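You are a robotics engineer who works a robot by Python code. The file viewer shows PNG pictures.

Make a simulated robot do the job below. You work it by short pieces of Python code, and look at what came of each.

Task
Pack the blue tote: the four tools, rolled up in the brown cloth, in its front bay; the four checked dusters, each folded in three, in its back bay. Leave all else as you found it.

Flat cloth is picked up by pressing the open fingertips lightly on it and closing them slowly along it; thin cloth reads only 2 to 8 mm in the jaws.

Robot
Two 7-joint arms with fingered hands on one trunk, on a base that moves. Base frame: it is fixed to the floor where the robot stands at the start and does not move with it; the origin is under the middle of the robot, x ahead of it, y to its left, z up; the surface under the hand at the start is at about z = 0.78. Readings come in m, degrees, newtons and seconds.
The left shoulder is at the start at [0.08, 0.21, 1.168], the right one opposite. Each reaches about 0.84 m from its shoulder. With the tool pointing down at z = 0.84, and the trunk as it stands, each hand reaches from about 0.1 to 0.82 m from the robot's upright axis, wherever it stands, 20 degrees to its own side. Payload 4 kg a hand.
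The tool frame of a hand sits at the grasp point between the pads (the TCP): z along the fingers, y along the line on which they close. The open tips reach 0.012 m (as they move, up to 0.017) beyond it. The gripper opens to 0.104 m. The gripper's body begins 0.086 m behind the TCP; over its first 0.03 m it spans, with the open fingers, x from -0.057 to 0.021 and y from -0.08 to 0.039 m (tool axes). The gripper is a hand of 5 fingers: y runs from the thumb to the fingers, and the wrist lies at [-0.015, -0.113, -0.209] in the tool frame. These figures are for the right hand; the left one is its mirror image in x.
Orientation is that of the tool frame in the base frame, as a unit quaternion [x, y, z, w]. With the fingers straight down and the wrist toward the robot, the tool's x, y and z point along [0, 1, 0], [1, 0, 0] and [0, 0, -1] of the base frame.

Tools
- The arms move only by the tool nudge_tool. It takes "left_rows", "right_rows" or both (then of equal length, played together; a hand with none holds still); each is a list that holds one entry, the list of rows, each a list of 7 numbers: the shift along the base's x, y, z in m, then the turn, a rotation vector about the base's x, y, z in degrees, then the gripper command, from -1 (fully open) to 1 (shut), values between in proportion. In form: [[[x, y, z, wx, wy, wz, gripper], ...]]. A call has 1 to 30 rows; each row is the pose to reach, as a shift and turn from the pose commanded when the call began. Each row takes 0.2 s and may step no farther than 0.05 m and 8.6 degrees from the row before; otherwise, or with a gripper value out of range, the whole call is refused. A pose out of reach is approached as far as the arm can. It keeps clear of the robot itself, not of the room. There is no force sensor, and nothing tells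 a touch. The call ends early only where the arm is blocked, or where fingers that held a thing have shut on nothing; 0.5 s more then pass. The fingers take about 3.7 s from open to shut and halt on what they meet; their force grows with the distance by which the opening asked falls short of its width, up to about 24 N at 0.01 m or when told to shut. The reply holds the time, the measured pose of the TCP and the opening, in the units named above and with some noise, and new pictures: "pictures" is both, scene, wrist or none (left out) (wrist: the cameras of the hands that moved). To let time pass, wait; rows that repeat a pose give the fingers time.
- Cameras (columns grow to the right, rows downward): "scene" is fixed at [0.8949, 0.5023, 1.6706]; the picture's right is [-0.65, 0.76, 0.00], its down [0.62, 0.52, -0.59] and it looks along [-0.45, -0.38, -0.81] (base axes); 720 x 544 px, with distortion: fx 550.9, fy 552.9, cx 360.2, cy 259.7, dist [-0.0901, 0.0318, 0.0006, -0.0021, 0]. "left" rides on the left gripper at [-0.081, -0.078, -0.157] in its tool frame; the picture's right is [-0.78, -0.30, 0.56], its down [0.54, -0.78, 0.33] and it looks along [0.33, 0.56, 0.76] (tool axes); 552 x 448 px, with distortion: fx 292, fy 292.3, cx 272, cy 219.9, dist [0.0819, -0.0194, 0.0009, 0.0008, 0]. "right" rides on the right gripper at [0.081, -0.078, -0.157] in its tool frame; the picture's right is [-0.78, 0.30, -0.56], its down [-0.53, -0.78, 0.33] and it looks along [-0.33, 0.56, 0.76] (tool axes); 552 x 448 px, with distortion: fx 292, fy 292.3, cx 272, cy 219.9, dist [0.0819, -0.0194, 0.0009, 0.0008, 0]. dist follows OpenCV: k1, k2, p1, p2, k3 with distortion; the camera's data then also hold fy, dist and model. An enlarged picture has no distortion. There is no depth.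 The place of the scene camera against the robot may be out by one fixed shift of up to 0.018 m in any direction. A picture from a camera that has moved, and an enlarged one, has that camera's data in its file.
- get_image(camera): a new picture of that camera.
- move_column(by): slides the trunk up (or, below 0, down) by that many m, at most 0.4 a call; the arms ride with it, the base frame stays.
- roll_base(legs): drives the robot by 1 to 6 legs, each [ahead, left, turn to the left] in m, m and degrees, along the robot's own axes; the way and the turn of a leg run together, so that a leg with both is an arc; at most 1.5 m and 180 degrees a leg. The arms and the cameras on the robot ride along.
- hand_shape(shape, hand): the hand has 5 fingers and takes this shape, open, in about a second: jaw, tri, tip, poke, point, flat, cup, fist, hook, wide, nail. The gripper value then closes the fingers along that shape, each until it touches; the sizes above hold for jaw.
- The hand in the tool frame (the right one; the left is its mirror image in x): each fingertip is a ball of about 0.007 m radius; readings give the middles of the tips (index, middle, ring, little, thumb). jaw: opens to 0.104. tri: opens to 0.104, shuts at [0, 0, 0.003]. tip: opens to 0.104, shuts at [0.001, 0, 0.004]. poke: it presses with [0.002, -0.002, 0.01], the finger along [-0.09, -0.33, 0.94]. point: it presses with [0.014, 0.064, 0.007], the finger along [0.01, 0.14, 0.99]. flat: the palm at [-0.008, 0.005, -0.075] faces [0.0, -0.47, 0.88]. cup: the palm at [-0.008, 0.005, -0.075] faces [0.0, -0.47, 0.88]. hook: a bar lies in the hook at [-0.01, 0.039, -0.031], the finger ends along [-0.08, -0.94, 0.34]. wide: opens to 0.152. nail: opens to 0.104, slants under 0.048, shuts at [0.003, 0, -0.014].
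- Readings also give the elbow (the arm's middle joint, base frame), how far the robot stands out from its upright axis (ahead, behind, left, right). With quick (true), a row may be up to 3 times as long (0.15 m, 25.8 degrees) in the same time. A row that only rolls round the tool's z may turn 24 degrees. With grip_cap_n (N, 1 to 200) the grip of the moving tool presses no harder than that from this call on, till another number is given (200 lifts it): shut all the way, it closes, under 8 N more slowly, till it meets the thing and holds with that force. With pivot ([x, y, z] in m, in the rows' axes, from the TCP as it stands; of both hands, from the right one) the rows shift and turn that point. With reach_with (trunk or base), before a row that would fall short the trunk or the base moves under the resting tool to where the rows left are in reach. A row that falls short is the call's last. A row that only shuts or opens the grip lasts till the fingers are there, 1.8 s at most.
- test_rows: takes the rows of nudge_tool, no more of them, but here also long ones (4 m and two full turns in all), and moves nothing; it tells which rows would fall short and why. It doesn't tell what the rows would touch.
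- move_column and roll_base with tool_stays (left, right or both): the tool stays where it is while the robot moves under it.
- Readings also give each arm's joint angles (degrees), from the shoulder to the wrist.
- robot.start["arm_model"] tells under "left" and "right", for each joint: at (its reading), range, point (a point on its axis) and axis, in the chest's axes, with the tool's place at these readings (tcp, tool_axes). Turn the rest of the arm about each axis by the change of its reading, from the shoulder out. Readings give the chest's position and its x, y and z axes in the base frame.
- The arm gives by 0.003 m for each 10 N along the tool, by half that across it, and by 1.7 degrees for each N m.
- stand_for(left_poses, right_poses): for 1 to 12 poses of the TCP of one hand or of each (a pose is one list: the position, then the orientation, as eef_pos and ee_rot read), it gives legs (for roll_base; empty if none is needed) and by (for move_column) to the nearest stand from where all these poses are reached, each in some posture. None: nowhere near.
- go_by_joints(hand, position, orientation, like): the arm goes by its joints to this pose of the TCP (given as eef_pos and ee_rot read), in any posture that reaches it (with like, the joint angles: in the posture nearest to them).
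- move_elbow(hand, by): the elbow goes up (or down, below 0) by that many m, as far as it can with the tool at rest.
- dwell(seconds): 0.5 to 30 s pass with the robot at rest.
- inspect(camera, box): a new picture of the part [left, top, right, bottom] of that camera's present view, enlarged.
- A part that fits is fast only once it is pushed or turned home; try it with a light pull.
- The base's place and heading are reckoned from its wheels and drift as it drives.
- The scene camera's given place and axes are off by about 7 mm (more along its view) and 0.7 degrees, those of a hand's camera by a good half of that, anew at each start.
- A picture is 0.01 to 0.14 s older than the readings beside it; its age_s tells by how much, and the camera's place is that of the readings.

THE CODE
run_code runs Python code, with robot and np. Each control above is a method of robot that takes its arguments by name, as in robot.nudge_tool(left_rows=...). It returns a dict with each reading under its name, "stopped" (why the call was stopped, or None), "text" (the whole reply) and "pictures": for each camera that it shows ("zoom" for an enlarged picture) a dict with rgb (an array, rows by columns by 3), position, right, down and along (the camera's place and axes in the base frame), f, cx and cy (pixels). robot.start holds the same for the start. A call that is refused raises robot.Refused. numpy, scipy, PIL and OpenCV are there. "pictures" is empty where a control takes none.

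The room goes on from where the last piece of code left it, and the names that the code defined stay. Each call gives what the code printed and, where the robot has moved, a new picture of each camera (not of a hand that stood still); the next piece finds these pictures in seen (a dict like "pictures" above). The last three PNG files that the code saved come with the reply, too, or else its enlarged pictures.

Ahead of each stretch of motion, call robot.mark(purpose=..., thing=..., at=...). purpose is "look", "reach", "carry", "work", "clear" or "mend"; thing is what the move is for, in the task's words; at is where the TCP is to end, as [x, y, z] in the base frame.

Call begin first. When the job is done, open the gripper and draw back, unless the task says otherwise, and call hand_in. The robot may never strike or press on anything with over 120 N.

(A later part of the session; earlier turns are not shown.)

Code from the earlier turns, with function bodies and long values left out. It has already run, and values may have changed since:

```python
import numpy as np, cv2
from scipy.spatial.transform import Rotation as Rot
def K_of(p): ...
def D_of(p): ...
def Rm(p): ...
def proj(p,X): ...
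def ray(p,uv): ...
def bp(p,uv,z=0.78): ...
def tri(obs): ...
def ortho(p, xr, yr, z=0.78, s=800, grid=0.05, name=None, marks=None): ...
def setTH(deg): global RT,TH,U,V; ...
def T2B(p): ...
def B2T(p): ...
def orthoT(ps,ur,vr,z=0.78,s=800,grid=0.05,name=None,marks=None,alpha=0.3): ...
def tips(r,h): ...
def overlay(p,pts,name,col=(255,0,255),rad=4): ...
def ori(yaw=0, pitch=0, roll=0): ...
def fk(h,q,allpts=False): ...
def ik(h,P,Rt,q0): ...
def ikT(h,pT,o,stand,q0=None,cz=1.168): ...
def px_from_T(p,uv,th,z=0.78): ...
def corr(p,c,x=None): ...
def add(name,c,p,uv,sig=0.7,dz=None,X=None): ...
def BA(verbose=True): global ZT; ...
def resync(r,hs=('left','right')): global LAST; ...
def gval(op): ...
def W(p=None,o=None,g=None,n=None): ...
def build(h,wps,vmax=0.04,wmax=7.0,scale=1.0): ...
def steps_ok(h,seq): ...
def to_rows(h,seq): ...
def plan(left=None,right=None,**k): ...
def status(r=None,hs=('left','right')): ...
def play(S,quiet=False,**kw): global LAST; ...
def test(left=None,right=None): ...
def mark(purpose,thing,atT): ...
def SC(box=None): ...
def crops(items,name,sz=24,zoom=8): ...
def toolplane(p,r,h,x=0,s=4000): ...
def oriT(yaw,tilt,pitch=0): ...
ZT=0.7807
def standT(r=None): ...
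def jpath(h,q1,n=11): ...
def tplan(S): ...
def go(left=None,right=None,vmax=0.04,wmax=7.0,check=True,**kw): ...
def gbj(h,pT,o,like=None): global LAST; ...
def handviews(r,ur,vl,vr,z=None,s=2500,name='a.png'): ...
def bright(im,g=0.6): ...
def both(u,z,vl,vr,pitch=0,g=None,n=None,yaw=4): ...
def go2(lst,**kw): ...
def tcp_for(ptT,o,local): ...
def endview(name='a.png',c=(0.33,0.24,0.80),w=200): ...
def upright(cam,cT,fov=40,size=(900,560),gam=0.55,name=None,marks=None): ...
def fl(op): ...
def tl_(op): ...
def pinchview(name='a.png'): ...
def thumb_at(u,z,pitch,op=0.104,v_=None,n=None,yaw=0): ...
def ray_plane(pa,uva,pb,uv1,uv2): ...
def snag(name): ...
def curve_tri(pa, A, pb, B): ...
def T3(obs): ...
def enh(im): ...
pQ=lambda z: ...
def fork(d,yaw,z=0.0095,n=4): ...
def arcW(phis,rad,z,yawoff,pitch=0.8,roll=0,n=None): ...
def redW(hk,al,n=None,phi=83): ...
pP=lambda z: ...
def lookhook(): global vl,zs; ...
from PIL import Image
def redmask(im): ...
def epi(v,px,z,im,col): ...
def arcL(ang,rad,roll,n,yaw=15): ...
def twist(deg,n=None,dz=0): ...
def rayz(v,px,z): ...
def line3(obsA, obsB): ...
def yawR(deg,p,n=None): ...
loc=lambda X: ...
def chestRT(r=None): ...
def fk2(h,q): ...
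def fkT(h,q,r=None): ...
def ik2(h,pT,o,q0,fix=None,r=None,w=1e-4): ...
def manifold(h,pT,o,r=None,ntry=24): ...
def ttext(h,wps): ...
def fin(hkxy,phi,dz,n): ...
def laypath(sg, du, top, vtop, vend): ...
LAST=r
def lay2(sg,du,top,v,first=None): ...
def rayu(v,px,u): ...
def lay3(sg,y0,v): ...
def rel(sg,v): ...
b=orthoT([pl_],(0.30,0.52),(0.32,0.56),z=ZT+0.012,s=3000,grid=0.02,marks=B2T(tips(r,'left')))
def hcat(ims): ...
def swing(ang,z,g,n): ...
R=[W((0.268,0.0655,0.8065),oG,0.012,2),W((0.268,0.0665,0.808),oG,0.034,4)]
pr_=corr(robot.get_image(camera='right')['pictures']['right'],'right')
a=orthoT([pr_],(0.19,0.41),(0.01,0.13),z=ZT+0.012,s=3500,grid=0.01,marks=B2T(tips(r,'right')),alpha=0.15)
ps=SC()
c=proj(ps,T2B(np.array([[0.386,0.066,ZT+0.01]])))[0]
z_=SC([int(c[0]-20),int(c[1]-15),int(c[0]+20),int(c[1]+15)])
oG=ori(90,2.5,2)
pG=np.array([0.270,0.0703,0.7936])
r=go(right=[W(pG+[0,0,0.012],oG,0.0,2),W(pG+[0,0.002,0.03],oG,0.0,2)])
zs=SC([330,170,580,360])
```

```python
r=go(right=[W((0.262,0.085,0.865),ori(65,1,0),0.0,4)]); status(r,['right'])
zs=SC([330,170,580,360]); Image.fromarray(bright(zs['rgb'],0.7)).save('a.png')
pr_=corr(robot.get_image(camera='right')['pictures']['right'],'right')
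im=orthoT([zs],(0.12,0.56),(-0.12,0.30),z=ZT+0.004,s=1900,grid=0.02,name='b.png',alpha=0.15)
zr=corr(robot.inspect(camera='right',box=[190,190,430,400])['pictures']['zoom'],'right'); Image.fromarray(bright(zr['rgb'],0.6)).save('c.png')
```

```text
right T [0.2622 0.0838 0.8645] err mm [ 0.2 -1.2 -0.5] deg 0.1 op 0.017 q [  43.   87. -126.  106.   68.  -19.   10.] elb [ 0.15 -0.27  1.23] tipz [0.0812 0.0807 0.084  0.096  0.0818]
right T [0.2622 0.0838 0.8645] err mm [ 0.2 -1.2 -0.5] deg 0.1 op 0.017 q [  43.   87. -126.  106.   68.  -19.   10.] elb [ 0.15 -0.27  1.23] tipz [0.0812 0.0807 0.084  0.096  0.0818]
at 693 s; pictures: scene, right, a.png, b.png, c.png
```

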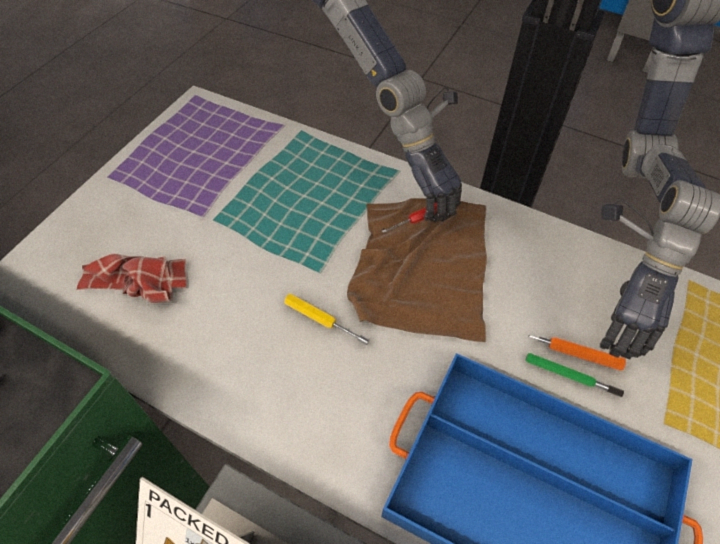

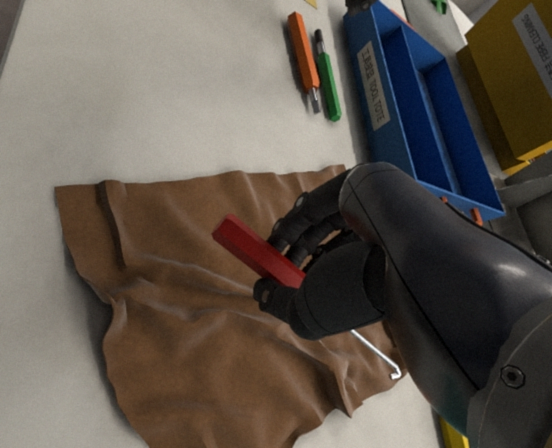

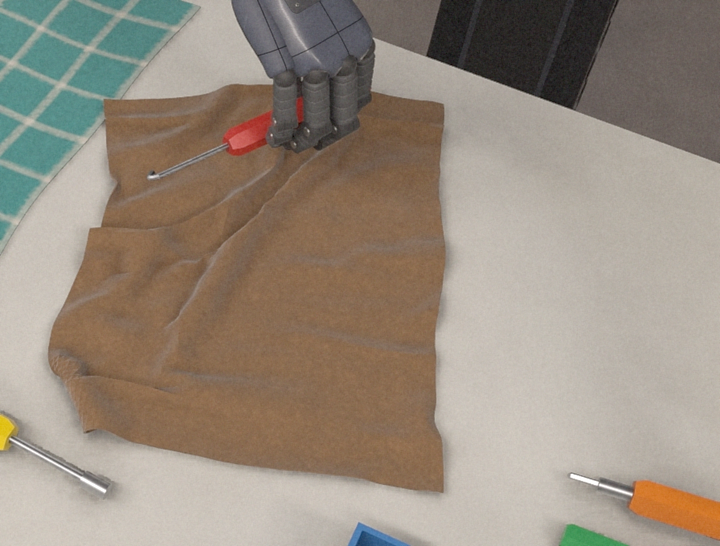

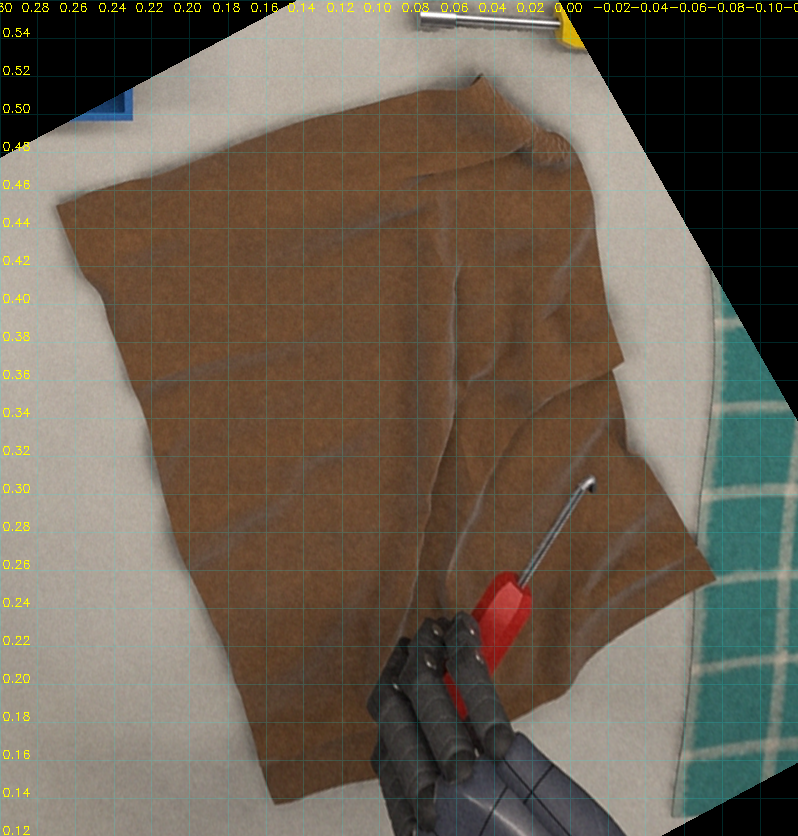

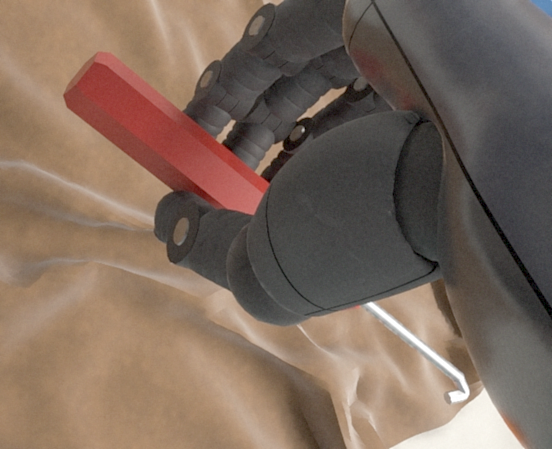

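```python
CA=20.0; CO=np.array([0.137,0.155])
def C2T(a,b,z):
    c,s=np.cos(np.radians(CA)),np.sin(np.radians(CA)); return np.array([CO[0]+a*c-b*s,CO[1]+a*s+b*c,z])
def orthoC(ps,ar,br,z,s=2000,grid=0.02,name=None,marks=None,alpha=0.15):
    Wd=int(round((br[1]-br[0])*s)); H=int(round((ar[1]-ar[0])*s))
    bb,aa=np.meshgrid(br[1]-(np.arange(Wd)+.5)/s,ar[1]-(np.arange(H)+.5)/s)
    c,sn=np.cos(np.radians(CA)),np.sin(np.radians(CA))
    X=T2B(np.c_[(CO[0]+aa*c-bb*sn).ravel(),(CO[1]+aa*sn+bb*c).ravel(),np.full(aa.size,z)])
    im=np.zeros((H,Wd,3),np.uint8)
    for p in ps:
        uv=proj(p,X).astype(np.float32); h,w=p['rgb'].shape[:2]; A=uv[:,0].reshape(H,Wd); B=uv[:,1].reshape(H,Wd)
        t=cv2.remap(np.ascontiguousarray(p['rgb']),A,B,cv2.INTER_CUBIC); m=(A>1)&(A<w-2)&(B>1)&(B<h-2); im[m]=t[m]
    im=bright(im,0.75).copy(); ov=im.copy()
    ga=np.arange(np.ceil(ar[0]/grid-1e-6),np.floor(ar[1]/grid+1e-6)+1)*grid; gb=np.arange(np.ceil(br[0]/grid-1e-6),np.floor(br[1]/grid+1e-6)+1)*grid
    for g in ga: y=int((ar[1]-g)*s); cv2.line(ov,(0,y),(Wd,y),(0,255,255),1)
    for g in gb: x=int((br[1]-g)*s); cv2.line(ov,(x,0),(x,H),(0,255,255),1)
    im=cv2.addWeighted(ov,alpha,im,1-alpha,0)
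    for g in ga: y=int((ar[1]-g)*s); cv2.putText(im,'%d'%round(g*100),(2,y-2),cv2.FONT_HERSHEY_SIMPLEX,0.45,(255,0,255),1)
    for g in gb: x=int((br[1]-g)*s); cv2.putText(im,'%d'%round(g*100),(x-10,12),cv2.FONT_HERSHEY_SIMPLEX,0.45,(255,0,255),1)
    if marks is not None:
        for m in marks:
            a_,b_=T2C(m)[:2]; cv2.circle(im,(int((br[1]-b_)*s),int((ar[1]-a_)*s)),4,(255,255,0),1)
    if name: Image.fromarray(im).save(name)
    return im
def T2C(p):
    c,s=np.cos(np.radians(CA)),np.sin(np.radians(CA)); d=np.array(p[:2])-CO; return np.array([d[0]*c+d[1]*s,-d[0]*s+d[1]*c,p[2]])
Rr=Rot.from_quat(LAST['right_ee_rot']); pr0=np.array(LAST['right_eef_pos'])
h1=T3([(zs,(150,177)),(zr,(467,394))]); h2=T3([(zs,(227,148)),(zr,(366,304))]); print(h1,h2)
print(Rr.inv().apply(T2B(h1[0]+[0,0,ZT])-pr0),Rr.inv().apply(T2B(h2[0]+[0,0,ZT])-pr0))
oP=ori(108,2.5,0)
R=[W(C2T(0.125,-0.208,0.835),ori(100,2,0),0.0,5),W(C2T(0.125,-0.212,0.80),oP,0.0,3),W(C2T(0.125,-0.212,0.7935),oP,0.0,2),W(C2T(0.125,-0.212,0.7935),oP,0.0,8)]
oL=ori(16,1,0)
L=[W((0.31,0.30,0.86),ori(10,0,0),0.06,5),W(C2T(0.15,-0.04,0.815),oL,0.06,5),W(C2T(0.15,-0.04,0.7924),oL,0.06,3),W(C2T(0.15,-0.002,0.7924),oL,0.06,5)]
print(ttext('left',L),ttext('right',R), np.linalg.norm(L[-2]['p']-R[-1]['p']))
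```

```text
(array([0.3682, 0.015 , 0.0859]), array([0.0006, 0.0006])) (array([0.3219, 0.0482, 0.0872]), array([0.0027, 0.0027]))
[-0.1251 -0.0176 -0.0024] [-0.0692 -0.007  -0.0035]
(18, 'every row is in reach') (22, 'every row is in reach') 0.1738108454613808
at 693 s; pictures: scene
```

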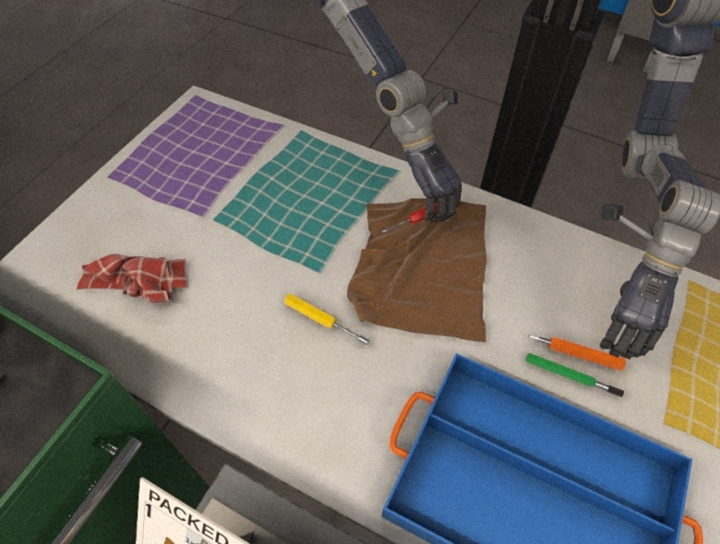

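```python
R=[W(C2T(0.125,-0.208,0.835),ori(100,2,0),0.0,9),W(C2T(0.125,-0.212,0.80),oP,0.0,3),W(C2T(0.125,-0.212,0.7935),oP,0.0,2),W(C2T(0.125,-0.212,0.7935),oP,0.0,6)]
L=[W((0.31,0.30,0.86),ori(10,0,0),0.06,6),W(C2T(0.15,-0.04,0.815),oL,0.06,6),W(C2T(0.15,-0.04,0.7924),oL,0.06,3),W(C2T(0.15,-0.002,0.7924),oL,0.06,5)]
mark('work','brown cloth',L[-1]['p'])
r=go(left=L,right=R); status(r)
zs=SC([330,170,580,360]); Image.fromarray(bright(zs['rgb'],0.7)).save('a.png')
pl_=corr(robot.get_image(camera='left')['pictures']['left'],'left')
im=orthoC([pl_],(-0.04,0.38),(-0.3,0.06),ZT+0.004,name='b.png')
```

```text
left T [0.2787 0.2043 0.7929] err mm [ 0.1 -0.1  0.5] deg 0.2 op 0.0599 q [  5.   2. -45.  97. -30. -77.  58.] elb [-0.06  0.38  0.94] tipz [0.009  0.0097 0.0126 0.0252 0.0089]
right T [ 0.3266 -0.0024  0.7928] err mm [-0.3 -1.  -0.7] deg 0.3 op 0.017 q [  41.   67. -108.   60.  122.  -65. -102.] elb [ 0.14 -0.25  1.13] tipz [0.0099 0.0094 0.0128 0.0248 0.0097]
left T [0.2787 0.2043 0.7929] err mm [ 0.1 -0.1  0.5] deg 0.2 op 0.0599 q [  5.   2. -45.  97. -30. -77.  58.] elb [-0.06  0.38  0.94] tipz [0.009  0.0097 0.0126 0.0252 0.0089]
right T [ 0.3266 -0.0024  0.7928] err mm [-0.3 -1.  -0.7] deg 0.3 op 0.017 q [  41.   67. -108.   60.  122.  -65. -102.] elb [ 0.14 -0.25  1.13] tipz [0.0099 0.0094 0.0128 0.0248 0.0097]
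at 697 s; pictures: scene, right, left, a.png, b.png
```

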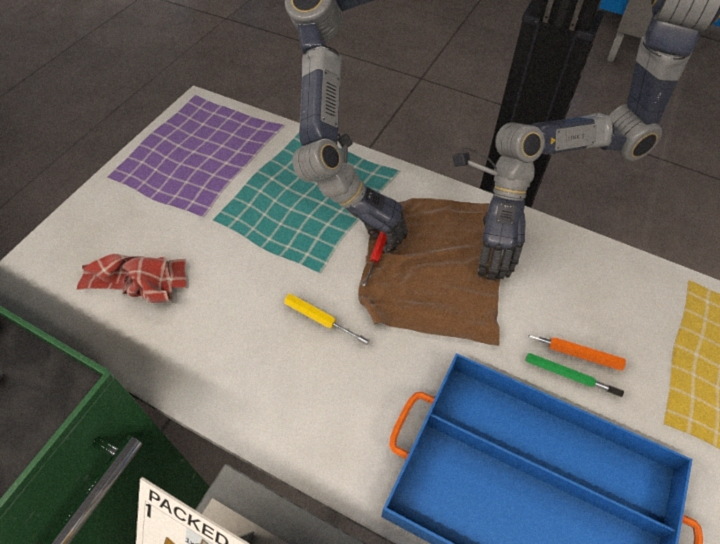

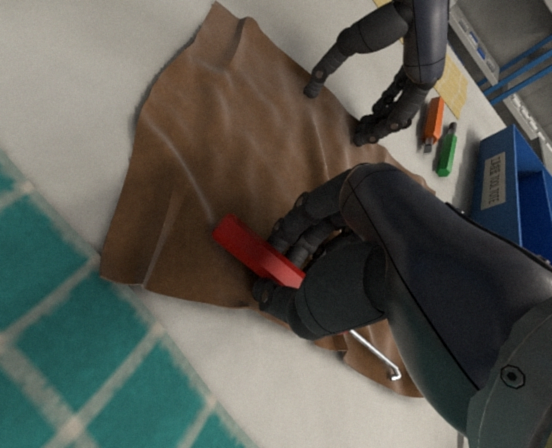

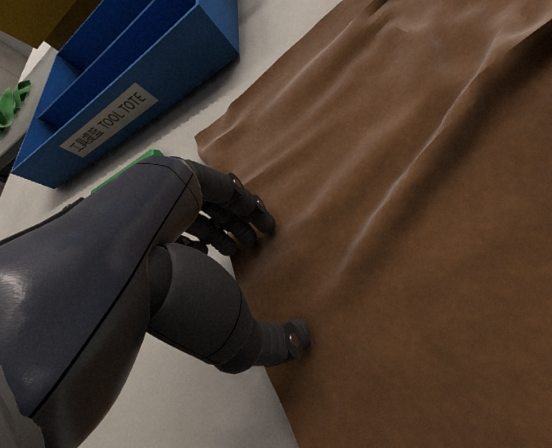

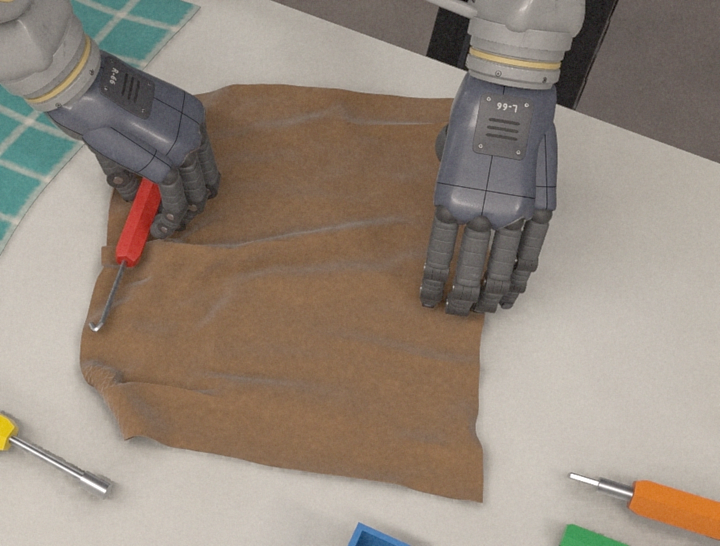

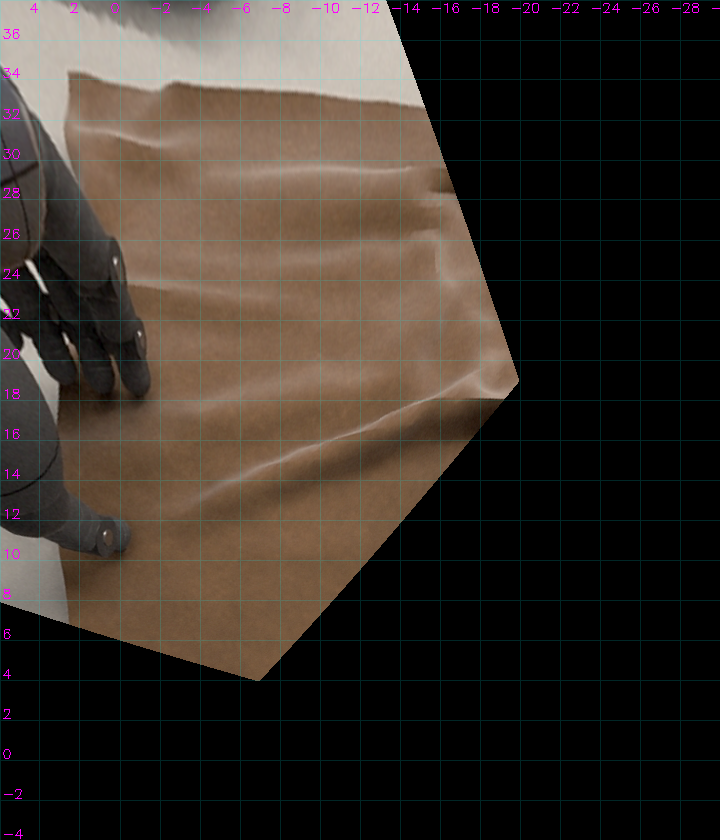

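```python
oRd=ori(28,2.5,0); pRd=C2T(0.203,-0.061,0.7938)
R=[W(C2T(0.125,-0.212,0.825),oP,0.0,2),W(C2T(0.17,-0.13,0.85),ori(62,2.5,0),0.0,7),W(pRd+[0,0,0.02],oRd,0.0,6)]
pOr=np.array([0.399,0.390,0.792]); oOr=ori(7.5,2.5,-1.5)
L=[W(C2T(0.15,0.0,0.82),oL,0.06,2),W((0.35,0.33,0.85),ori(10,2,0),0.04,5),W(pOr+[0,0,0.035],oOr,0.034,8)]
mark('carry','red tool',pRd)
r=go(left=L,right=R); status(r)
pr_=corr(robot.get_image(camera='right')['pictures']['right'],'right'); pl_=corr(robot.get_image(camera='left')['pictures']['left'],'left')
zs=SC([330,170,580,360])
a=orthoC([zs],(-0.04,0.38),(-0.29,0.06),ZT+0.004,s=1700); b=orthoC([pr_],(0.13,0.28),(-0.22,0.04),ZT+0.032,s=3000,grid=0.01,marks=B2T(tips(r,'right')))
Image.fromarray(a).save('a.png'); Image.fromarray(b).save('b.png')
c_=orthoT([pl_],(0.35,0.47),(0.32,0.54),z=ZT+0.011,s=3500,grid=0.01,marks=B2T(tips(r,'left')),alpha=0.15); Image.fromarray(bright(c_,0.7)).save('c.png')
```

```text
right hand would fall short: row 14, 15, 16, 17, 18 (row 14: joint 3, 5 at its end (1 is at the shoulder); short by 0.009 m and 4.0 degrees; another posture of the arm reaches the last pose; with reach_with the robot looks for a place from which the rows are in reach)
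Traceback (most recent call last):
  File "code263", line 6, in <module>
    r=go(left=L,right=R); status(r)
  File "code35", line 18, in go
    if check and not tplan(S): raise RuntimeError('plan not in reach')
                               ^^^^^^^^^^^^^^^^^^^^^^^^^^^^^^^^^^^^^^^
RuntimeError: plan not in reach
at 697 s; pictures: scene
```

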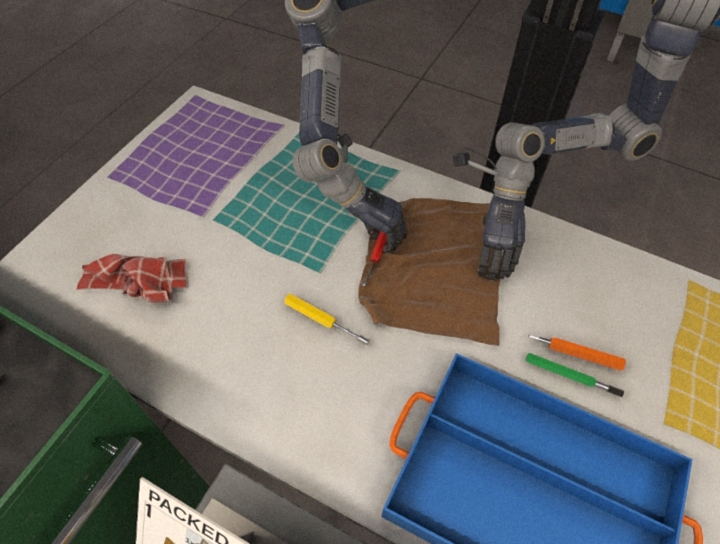

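```python
for nm,R in {'a':[W(C2T(0.125,-0.212,0.82),oP,0.0,2),W(C2T(0.17,-0.10,0.828),ori(70,-3,0),0.0,7),W(pRd+[0,0,0.02],oRd,0.0,7)],
 'b':[W(C2T(0.125,-0.212,0.82),oP,0.0,2),W(C2T(0.19,-0.08,0.83),ori(75,-10,0),0.0,7),W(pRd+[0,0,0.02],oRd,0.0,8)]}.items():
    n,t=ttext('right',R); print(nm,n,t)
    if 'every' in t: break
r=go(left=L,right=R); status(r)
pr_=corr(robot.get_image(camera='right')['pictures']['right'],'right'); pl_=corr(robot.get_image(camera='left')['pictures']['left'],'left')
zs=SC([330,170,580,360])
a=orthoC([zs],(-0.04,0.38),(-0.29,0.06),ZT+0.004,s=1700); b=orthoC([pr_],(0.13,0.28),(-0.22,0.04),ZT+0.034,s=3000,grid=0.01,marks=B2T(tips(r,'right')))
Image.fromarray(a).save('a.png'); Image.fromarray(b).save('b.png')
c_=orthoT([pl_],(0.35,0.47),(0.32,0.54),z=ZT+0.011,s=3500,grid=0.01,marks=B2T(tips(r,'left')),alpha=0.15); Image.fromarray(bright(c_,0.7)).save('c.png')
```

```text
a 16 every row is in reach
left T [0.399  0.3906 0.8269] err mm [-0.   0.6 -0.1] deg 0.3 op 0.0355 q [ 29.  14. -29.  91.   2. -64.   9.] elb [-0.01  0.4   0.94] tipz [0.0435 0.0427 0.0458 0.0575 0.0425]
right T [0.3484 0.1664 0.8138] err mm [-0.3 -0.7  0. ] deg 0.4 op 0.017 q [  25.   63. -111.   89.   23.  -48.   67.] elb [ 0.18 -0.18  1.11] tipz [0.0309 0.0304 0.0338 0.0458 0.0307]
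left T [0.399  0.3906 0.8269] err mm [-0.   0.6 -0.1] deg 0.3 op 0.0355 q [ 29.  14. -29.  91.   2. -64.   9.] elb [-0.01  0.4   0.94] tipz [0.0435 0.0427 0.0458 0.0575 0.0425]
right T [0.3484 0.1664 0.8138] err mm [-0.3 -0.7  0. ] deg 0.4 op 0.017 q [  25.   63. -111.   89.   23.  -48.   67.] elb [ 0.18 -0.18  1.11] tipz [0.0309 0.0304 0.0338 0.0458 0.0307]
at 701 s; pictures: scene, right, left, a.png, b.png, c.png
```

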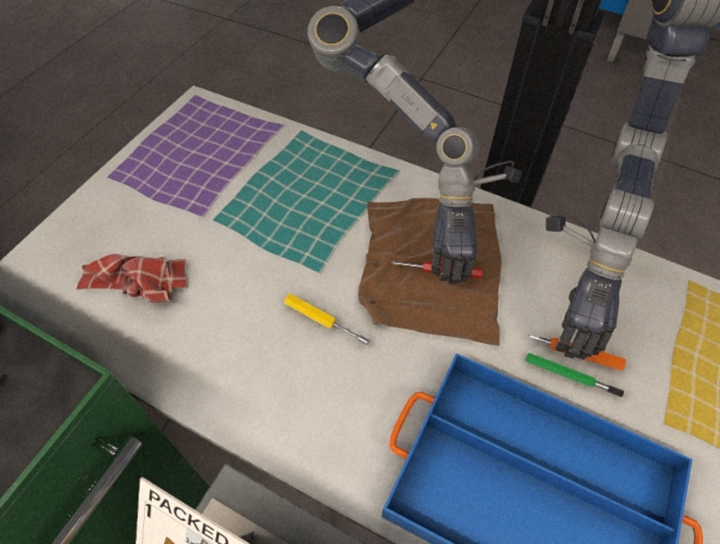

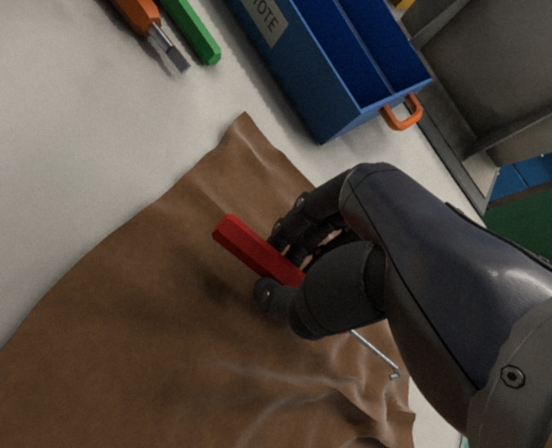

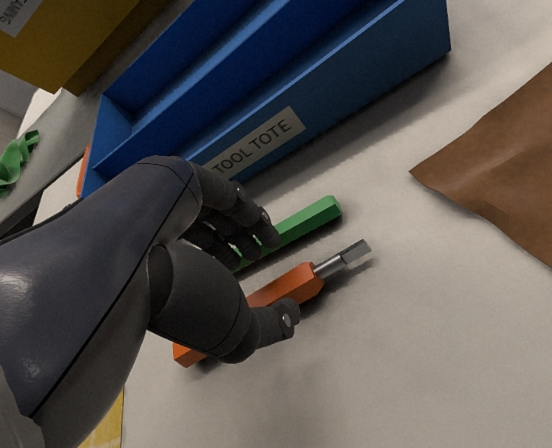

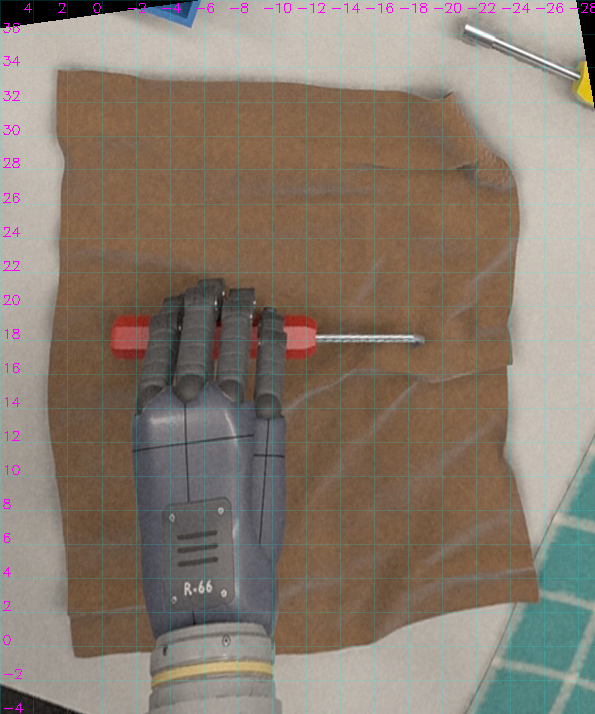

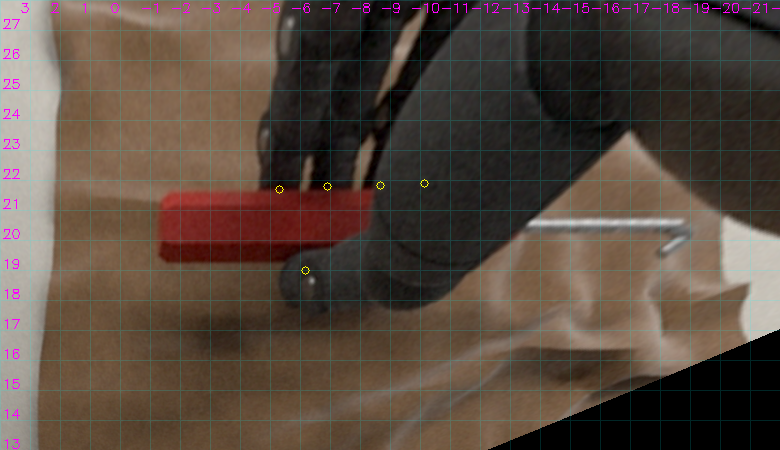

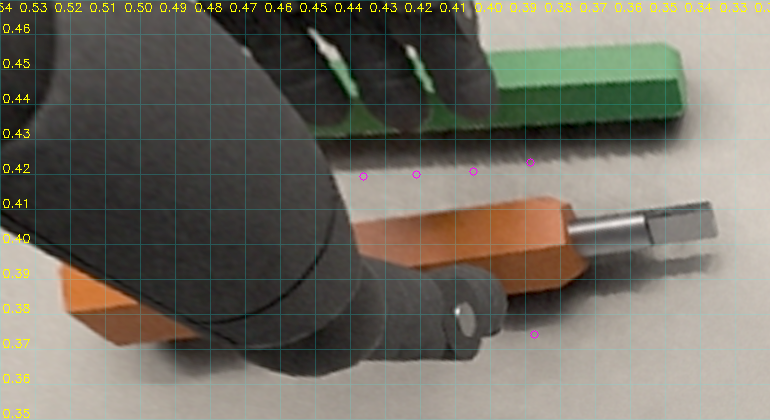

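```python
pRd=C2T(0.203,-0.064,0.7938)
pY=np.array([0.546,-0.056,0.792]); oY=ori(-1.5,2.5,1.5)
R=[W(pRd+[0,0,0.005],oRd,0.0,2),W(pRd,oRd,0.0,2),W(pRd,oRd,0.029,4),W(pRd+[0,0,0.035],oRd,0.034,2),W((0.46,0.04,0.85),ori(12,2,0),0.04,5),W(pY+[0,0,0.035],oY,0.038,5)]
L=[W(pOr+[0,0,0.01],oOr,0.033,2),W(pOr,oOr,0.033,2),W(pOr,oOr,0.0,5),W(pOr,oOr,0.0,2),W(pOr+[-0.002,0,0.012],oOr,0.0,3),W(pOr+[-0.006,-0.005,0.035],oOr,0.0,6)]
mark('reach','yellow tool',pY)
r=go(left=L,right=R,grip_cap_n=9); status(r)
pr_=corr(robot.get_image(camera='right')['pictures']['right'],'right'); pl_=corr(robot.get_image(camera='left')['pictures']['left'],'left')
zs=SC([330,170,580,360])
a=orthoC([zs],(-0.04,0.38),(-0.29,0.06),ZT+0.011,s=1700); Image.fromarray(a).save('a.png')
b=orthoT([pr_],(0.50,0.60),(-0.13,0.10),z=ZT+0.011,s=3500,grid=0.01,marks=B2T(tips(r,'right')),alpha=0.15); Image.fromarray(bright(b,0.7)).save('b.png')
c_=orthoT([pl_],(0.35,0.45),(0.31,0.54),z=ZT+0.046,s=3500,grid=0.01,marks=B2T(tips(r,'left')),alpha=0.15); Image.fromarray(bright(c_,0.7)).save('c.png')
```

```text
left T [0.3927 0.3845 0.8267] err mm [-0.3 -0.5 -0.3] deg 0.3 op 0.0226 q [ 29.  13. -29.  93.   2. -65.  10.] elb [-0.02  0.4   0.94] tipz [0.0434 0.0425 0.0462 0.0578 0.0429]
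right T [ 0.5454 -0.0569  0.8258] err mm [-0.6 -0.9 -1.2] deg 0.2 op 0.0385 q [  30.   71. -105.   52.   53.  -34.   48.] elb [ 0.18 -0.21  1.14] tipz [0.043  0.0422 0.0456 0.058  0.041 ]
left T [0.3927 0.3845 0.8267] err mm [-0.3 -0.5 -0.3] deg 0.3 op 0.0226 q [ 29.  13. -29.  93.   2. -65.  10.] elb [-0.02  0.4   0.94] tipz [0.0434 0.0425 0.0462 0.0578 0.0429]
right T [ 0.5454 -0.0569  0.8258] err mm [-0.6 -0.9 -1.2] deg 0.2 op 0.0385 q [  30.   71. -105.   52.   53.  -34.   48.] elb [ 0.18 -0.21  1.14] tipz [0.043  0.0422 0.0456 0.058  0.041 ]
at 707 s; pictures: scene, right, left, a.png, b.png, c.png
```

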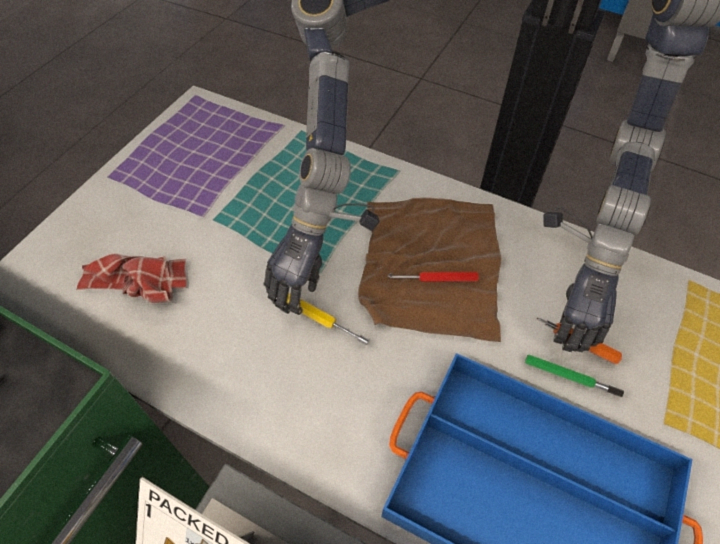

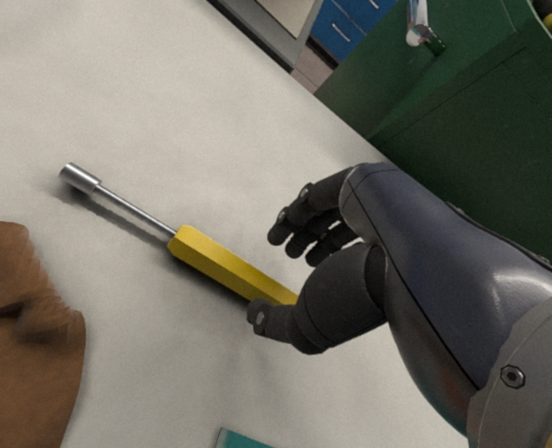

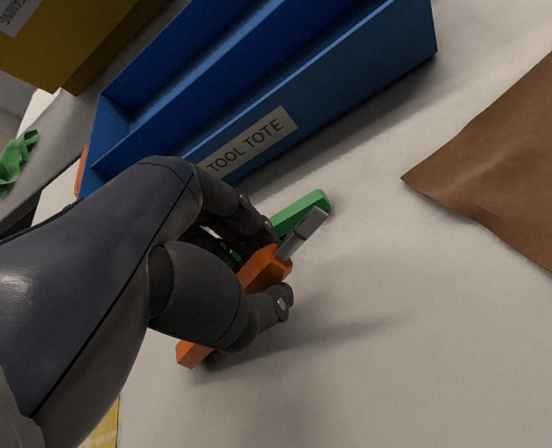

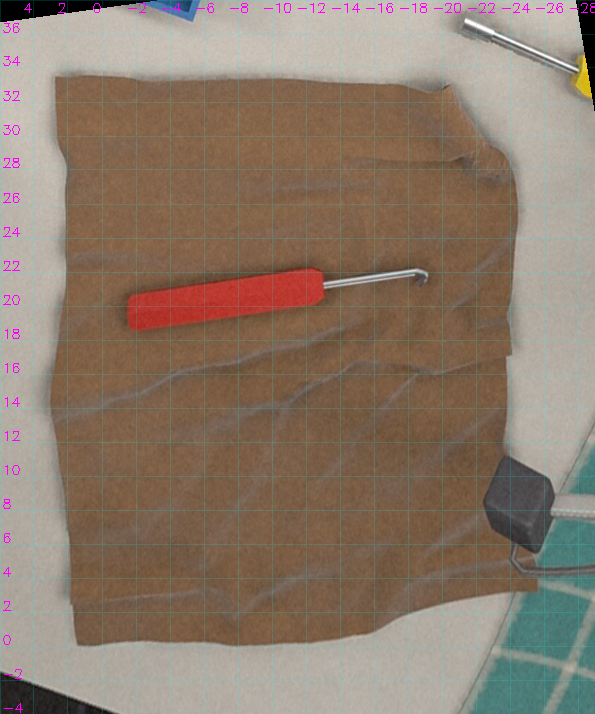

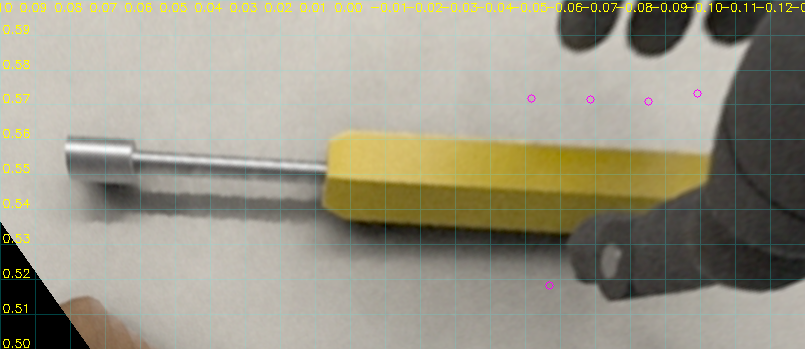

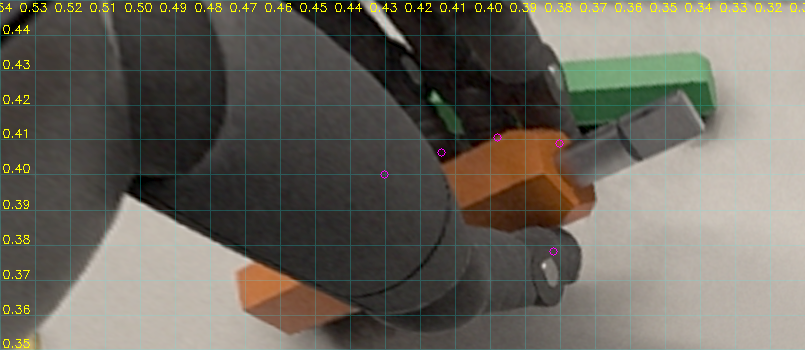

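```python
pY=np.array([0.547,-0.045,0.7925]); oY=ori(-3,2.5,1.5)
pYd=C2T(0.178,-0.141,0.7945); oYd=ori(26,2.5,1.5)
R=[W(pY+[0,0,0.01],oY,0.036,2),W(pY,oY,0.035,2),W(pY,oY,0.0,5),W(pY,oY,0.0,1),W(pY+[-0.004,0.002,0.025],oY,0.0,2),W((0.45,0.02,0.85),ori(12,2.5,1.5),0.0,4),W(pYd+[0,0,0.035],oYd,0.0,5)]
pO2=np.array([0.386,0.388,0.7925]); oO2=ori(3,2.5,-1.5)
pGr=np.array([0.4445,0.402,0.7912]); oGr=ori(2.7,2.5,-1.5)
L=[W(pO2+[0,0,0.012],oO2,0.0,3),W(pO2,oO2,0.0,2),W(pO2,oO2,0.036,4),W(pO2+[0,0,0.035],oO2,0.038,3),W(pGr+[0,0,0.032],oGr,0.034,9)]
mark('carry','yellow tool',pYd)
r=go(left=L,right=R,grip_cap_n=11); status(r)
pr_=corr(robot.get_image(camera='right')['pictures']['right'],'right'); pl_=corr(robot.get_image(camera='left')['pictures']['left'],'left')
b=orthoC([pr_],(0.12,0.26),(-0.22,0.04),ZT+0.049,s=3000,grid=0.01,marks=B2T(tips(r,'right'))); Image.fromarray(b).save('b.png')
c_=orthoT([pl_],(0.36,0.48),(0.32,0.54),z=ZT+0.008,s=3500,grid=0.01,marks=B2T(tips(r,'left')),alpha=0.15); Image.fromarray(bright(c_,0.7)).save('c.png')
zs=SC([330,170,580,360]); Image.fromarray(bright(zs['rgb'],0.7)).save('a.png')
```

```text
left T [0.4443 0.402  0.8232] err mm [-0.2 -0.   0. ] deg 0.2 op 0.0348 q [ 27.  23. -27.  80.  10. -61.   4.] elb [0.03 0.42 0.95] tipz [0.0402 0.0393 0.042  0.0545 0.0387]
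right T [0.3528 0.0819 0.8295] err mm [ 0.3 -1.4  0. ] deg 0.2 op 0.0215 q [  41.   68. -115.   96.   28.  -41.   60.] elb [ 0.14 -0.25  1.13] tipz [0.0459 0.0457 0.049  0.0608 0.0458]
left T [0.4443 0.402  0.8232] err mm [-0.2 -0.   0. ] deg 0.2 op 0.0348 q [ 27.  23. -27.  80.  10. -61.   4.] elb [0.03 0.42 0.95] tipz [0.0402 0.0393 0.042  0.0545 0.0387]
right T [0.3528 0.0819 0.8295] err mm [ 0.3 -1.4  0. ] deg 0.2 op 0.0215 q [  41.   68. -115.   96.   28.  -41.   60.] elb [ 0.14 -0.25  1.13] tipz [0.0459 0.0457 0.049  0.0608 0.0458]
at 714 s; pictures: scene, right, left, b.png, c.png, a.png
```

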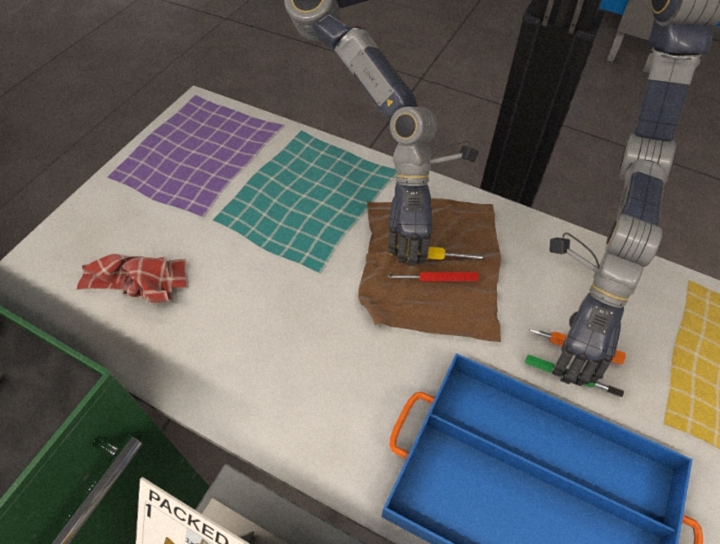

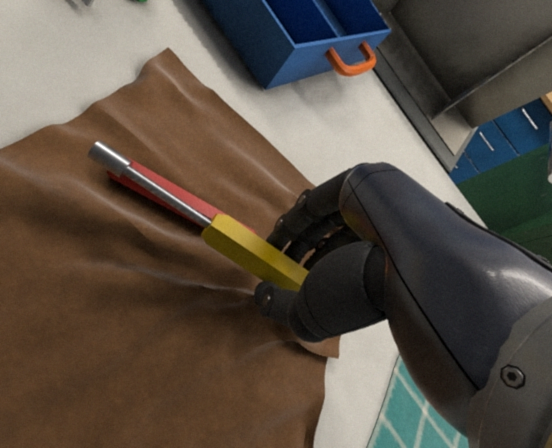

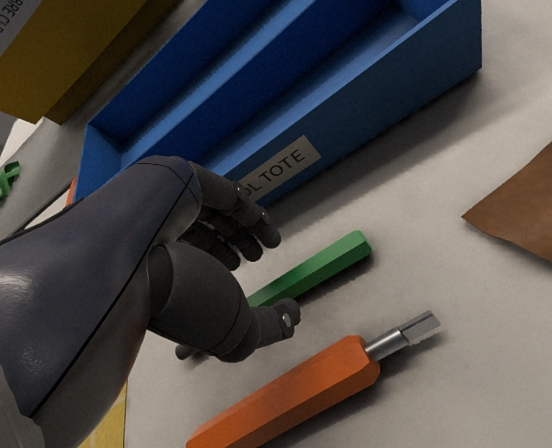

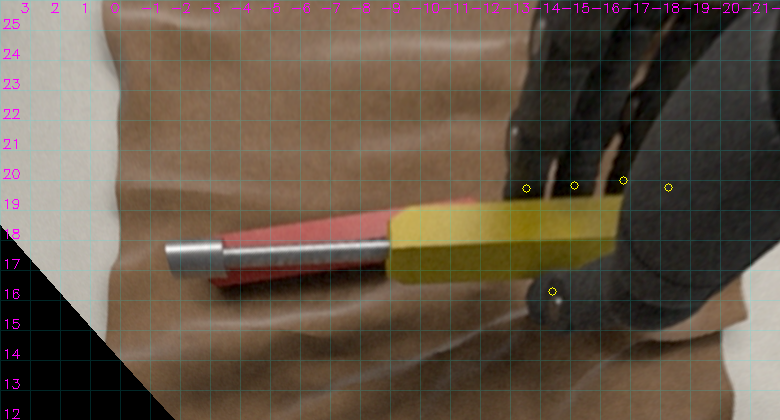

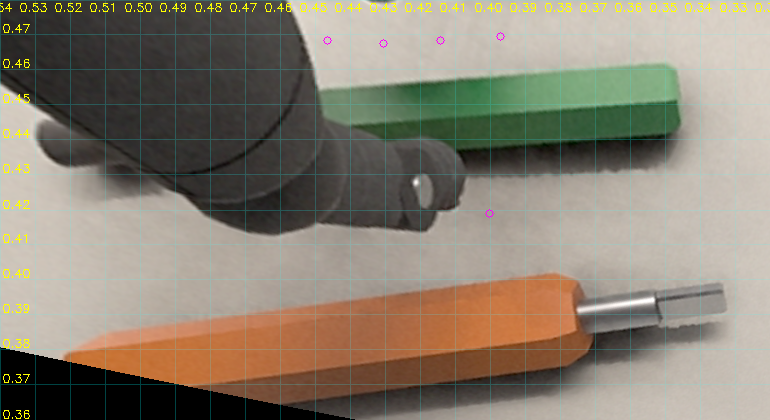

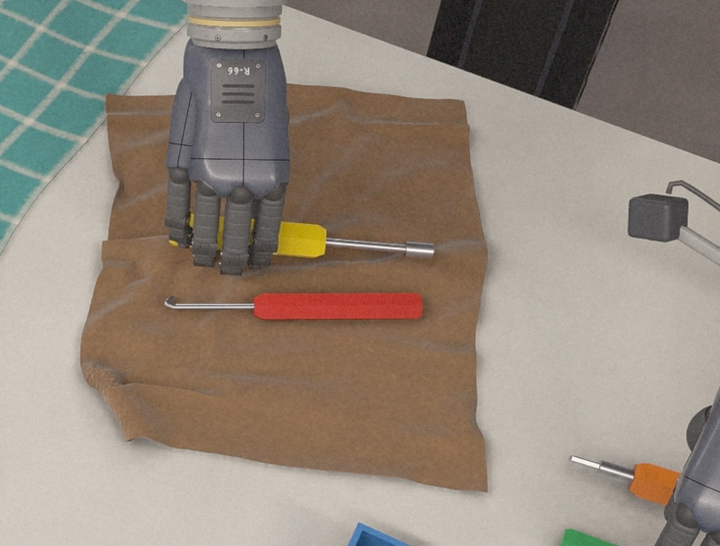

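```python
pYd=C2T(0.177,-0.142,0.795); oYd=ori(28,2.5,1.5)
R=[W(pYd+[0,0,0.008],oYd,0.0,2),W(pYd,oYd,0.0,2),W(pYd-[0.001,0,0],oYd,0.030,4),W(pYd+[0,0,0.035],oYd,0.032,2),W((0.40,-0.04,0.865),ori(24,2,0),0.04,4),W((0.44,-0.16,0.875),ori(22,2,0),0.042,4),W((0.44,-0.16,0.875),ori(22,2,0),0.042,7)]
pGr=np.array([0.4485,0.402,0.7912]); oGr=ori(4,2.5,-1.5)
pGd=C2T(0.2395,-0.141,0.7942); oGd=ori(27,2.5,-1.5)
L=[W(pGr+[0,0,0.01],oGr,0.032,2),W(pGr,oGr,0.031,2),W(pGr,oGr,0.0,6),W(pGr,oGr,0.0,1),W(pGr+[0,0,0.012],oGr,0.0,2),W((0.445,0.36,0.84),ori(8,2.5,-1.5),0.0,3),W(pGd+[0,0,0.035],oGd,0.0,9)]
mark('carry','green tool',pGd)
r=go(left=L,right=R,grip_cap_n=9); status(r)
pl_=corr(robot.get_image(camera='left')['pictures']['left'],'left')
b=orthoC([pl_],(0.15,0.29),(-0.23,0.03),ZT+0.047,s=3000,grid=0.01,marks=B2T(tips(r,'left'))); Image.fromarray(b).save('b.png')
b=orthoC([pl_],(0.13,0.29),(-0.25,0.03),ZT+0.012,s=3000,grid=0.01,marks=B2T(tips(r,'left'))); Image.fromarray(b).save('c.png')
zs=SC([330,170,580,360]); Image.fromarray(bright(zs['rgb'],0.7)).save('a.png')
```

```text
left T [0.4103 0.1042 0.8294] err mm [ 0.1 -0.3  0.2] deg 0.2 op 0.0178 q [-23.  39. -34.  60. -18. -85.  79.] elb [0.11 0.31 0.99] tipz [0.0457 0.0447 0.0489 0.0602 0.0461]
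right T [ 0.44   -0.1607  0.8743] err mm [ 0.  -0.7 -0.7] deg 0.4 op 0.0407 q [  58.   86. -118.   76.  100.  -23.  -10.] elb [ 0.09 -0.32  1.23] tipz [0.0908 0.0905 0.0947 0.1066 0.0895]
left T [0.4103 0.1042 0.8294] err mm [ 0.1 -0.3  0.2] deg 0.2 op 0.0178 q [-23.  39. -34.  60. -18. -85.  79.] elb [0.11 0.31 0.99] tipz [0.0457 0.0447 0.0489 0.0602 0.0461]
right T [ 0.44   -0.1607  0.8743] err mm [ 0.  -0.7 -0.7] deg 0.4 op 0.0407 q [  58.   86. -118.   76.  100.  -23.  -10.] elb [ 0.09 -0.32  1.23] tipz [0.0908 0.0905 0.0947 0.1066 0.0895]
at 721 s; pictures: scene, right, left, b.png, c.png, a.png
```

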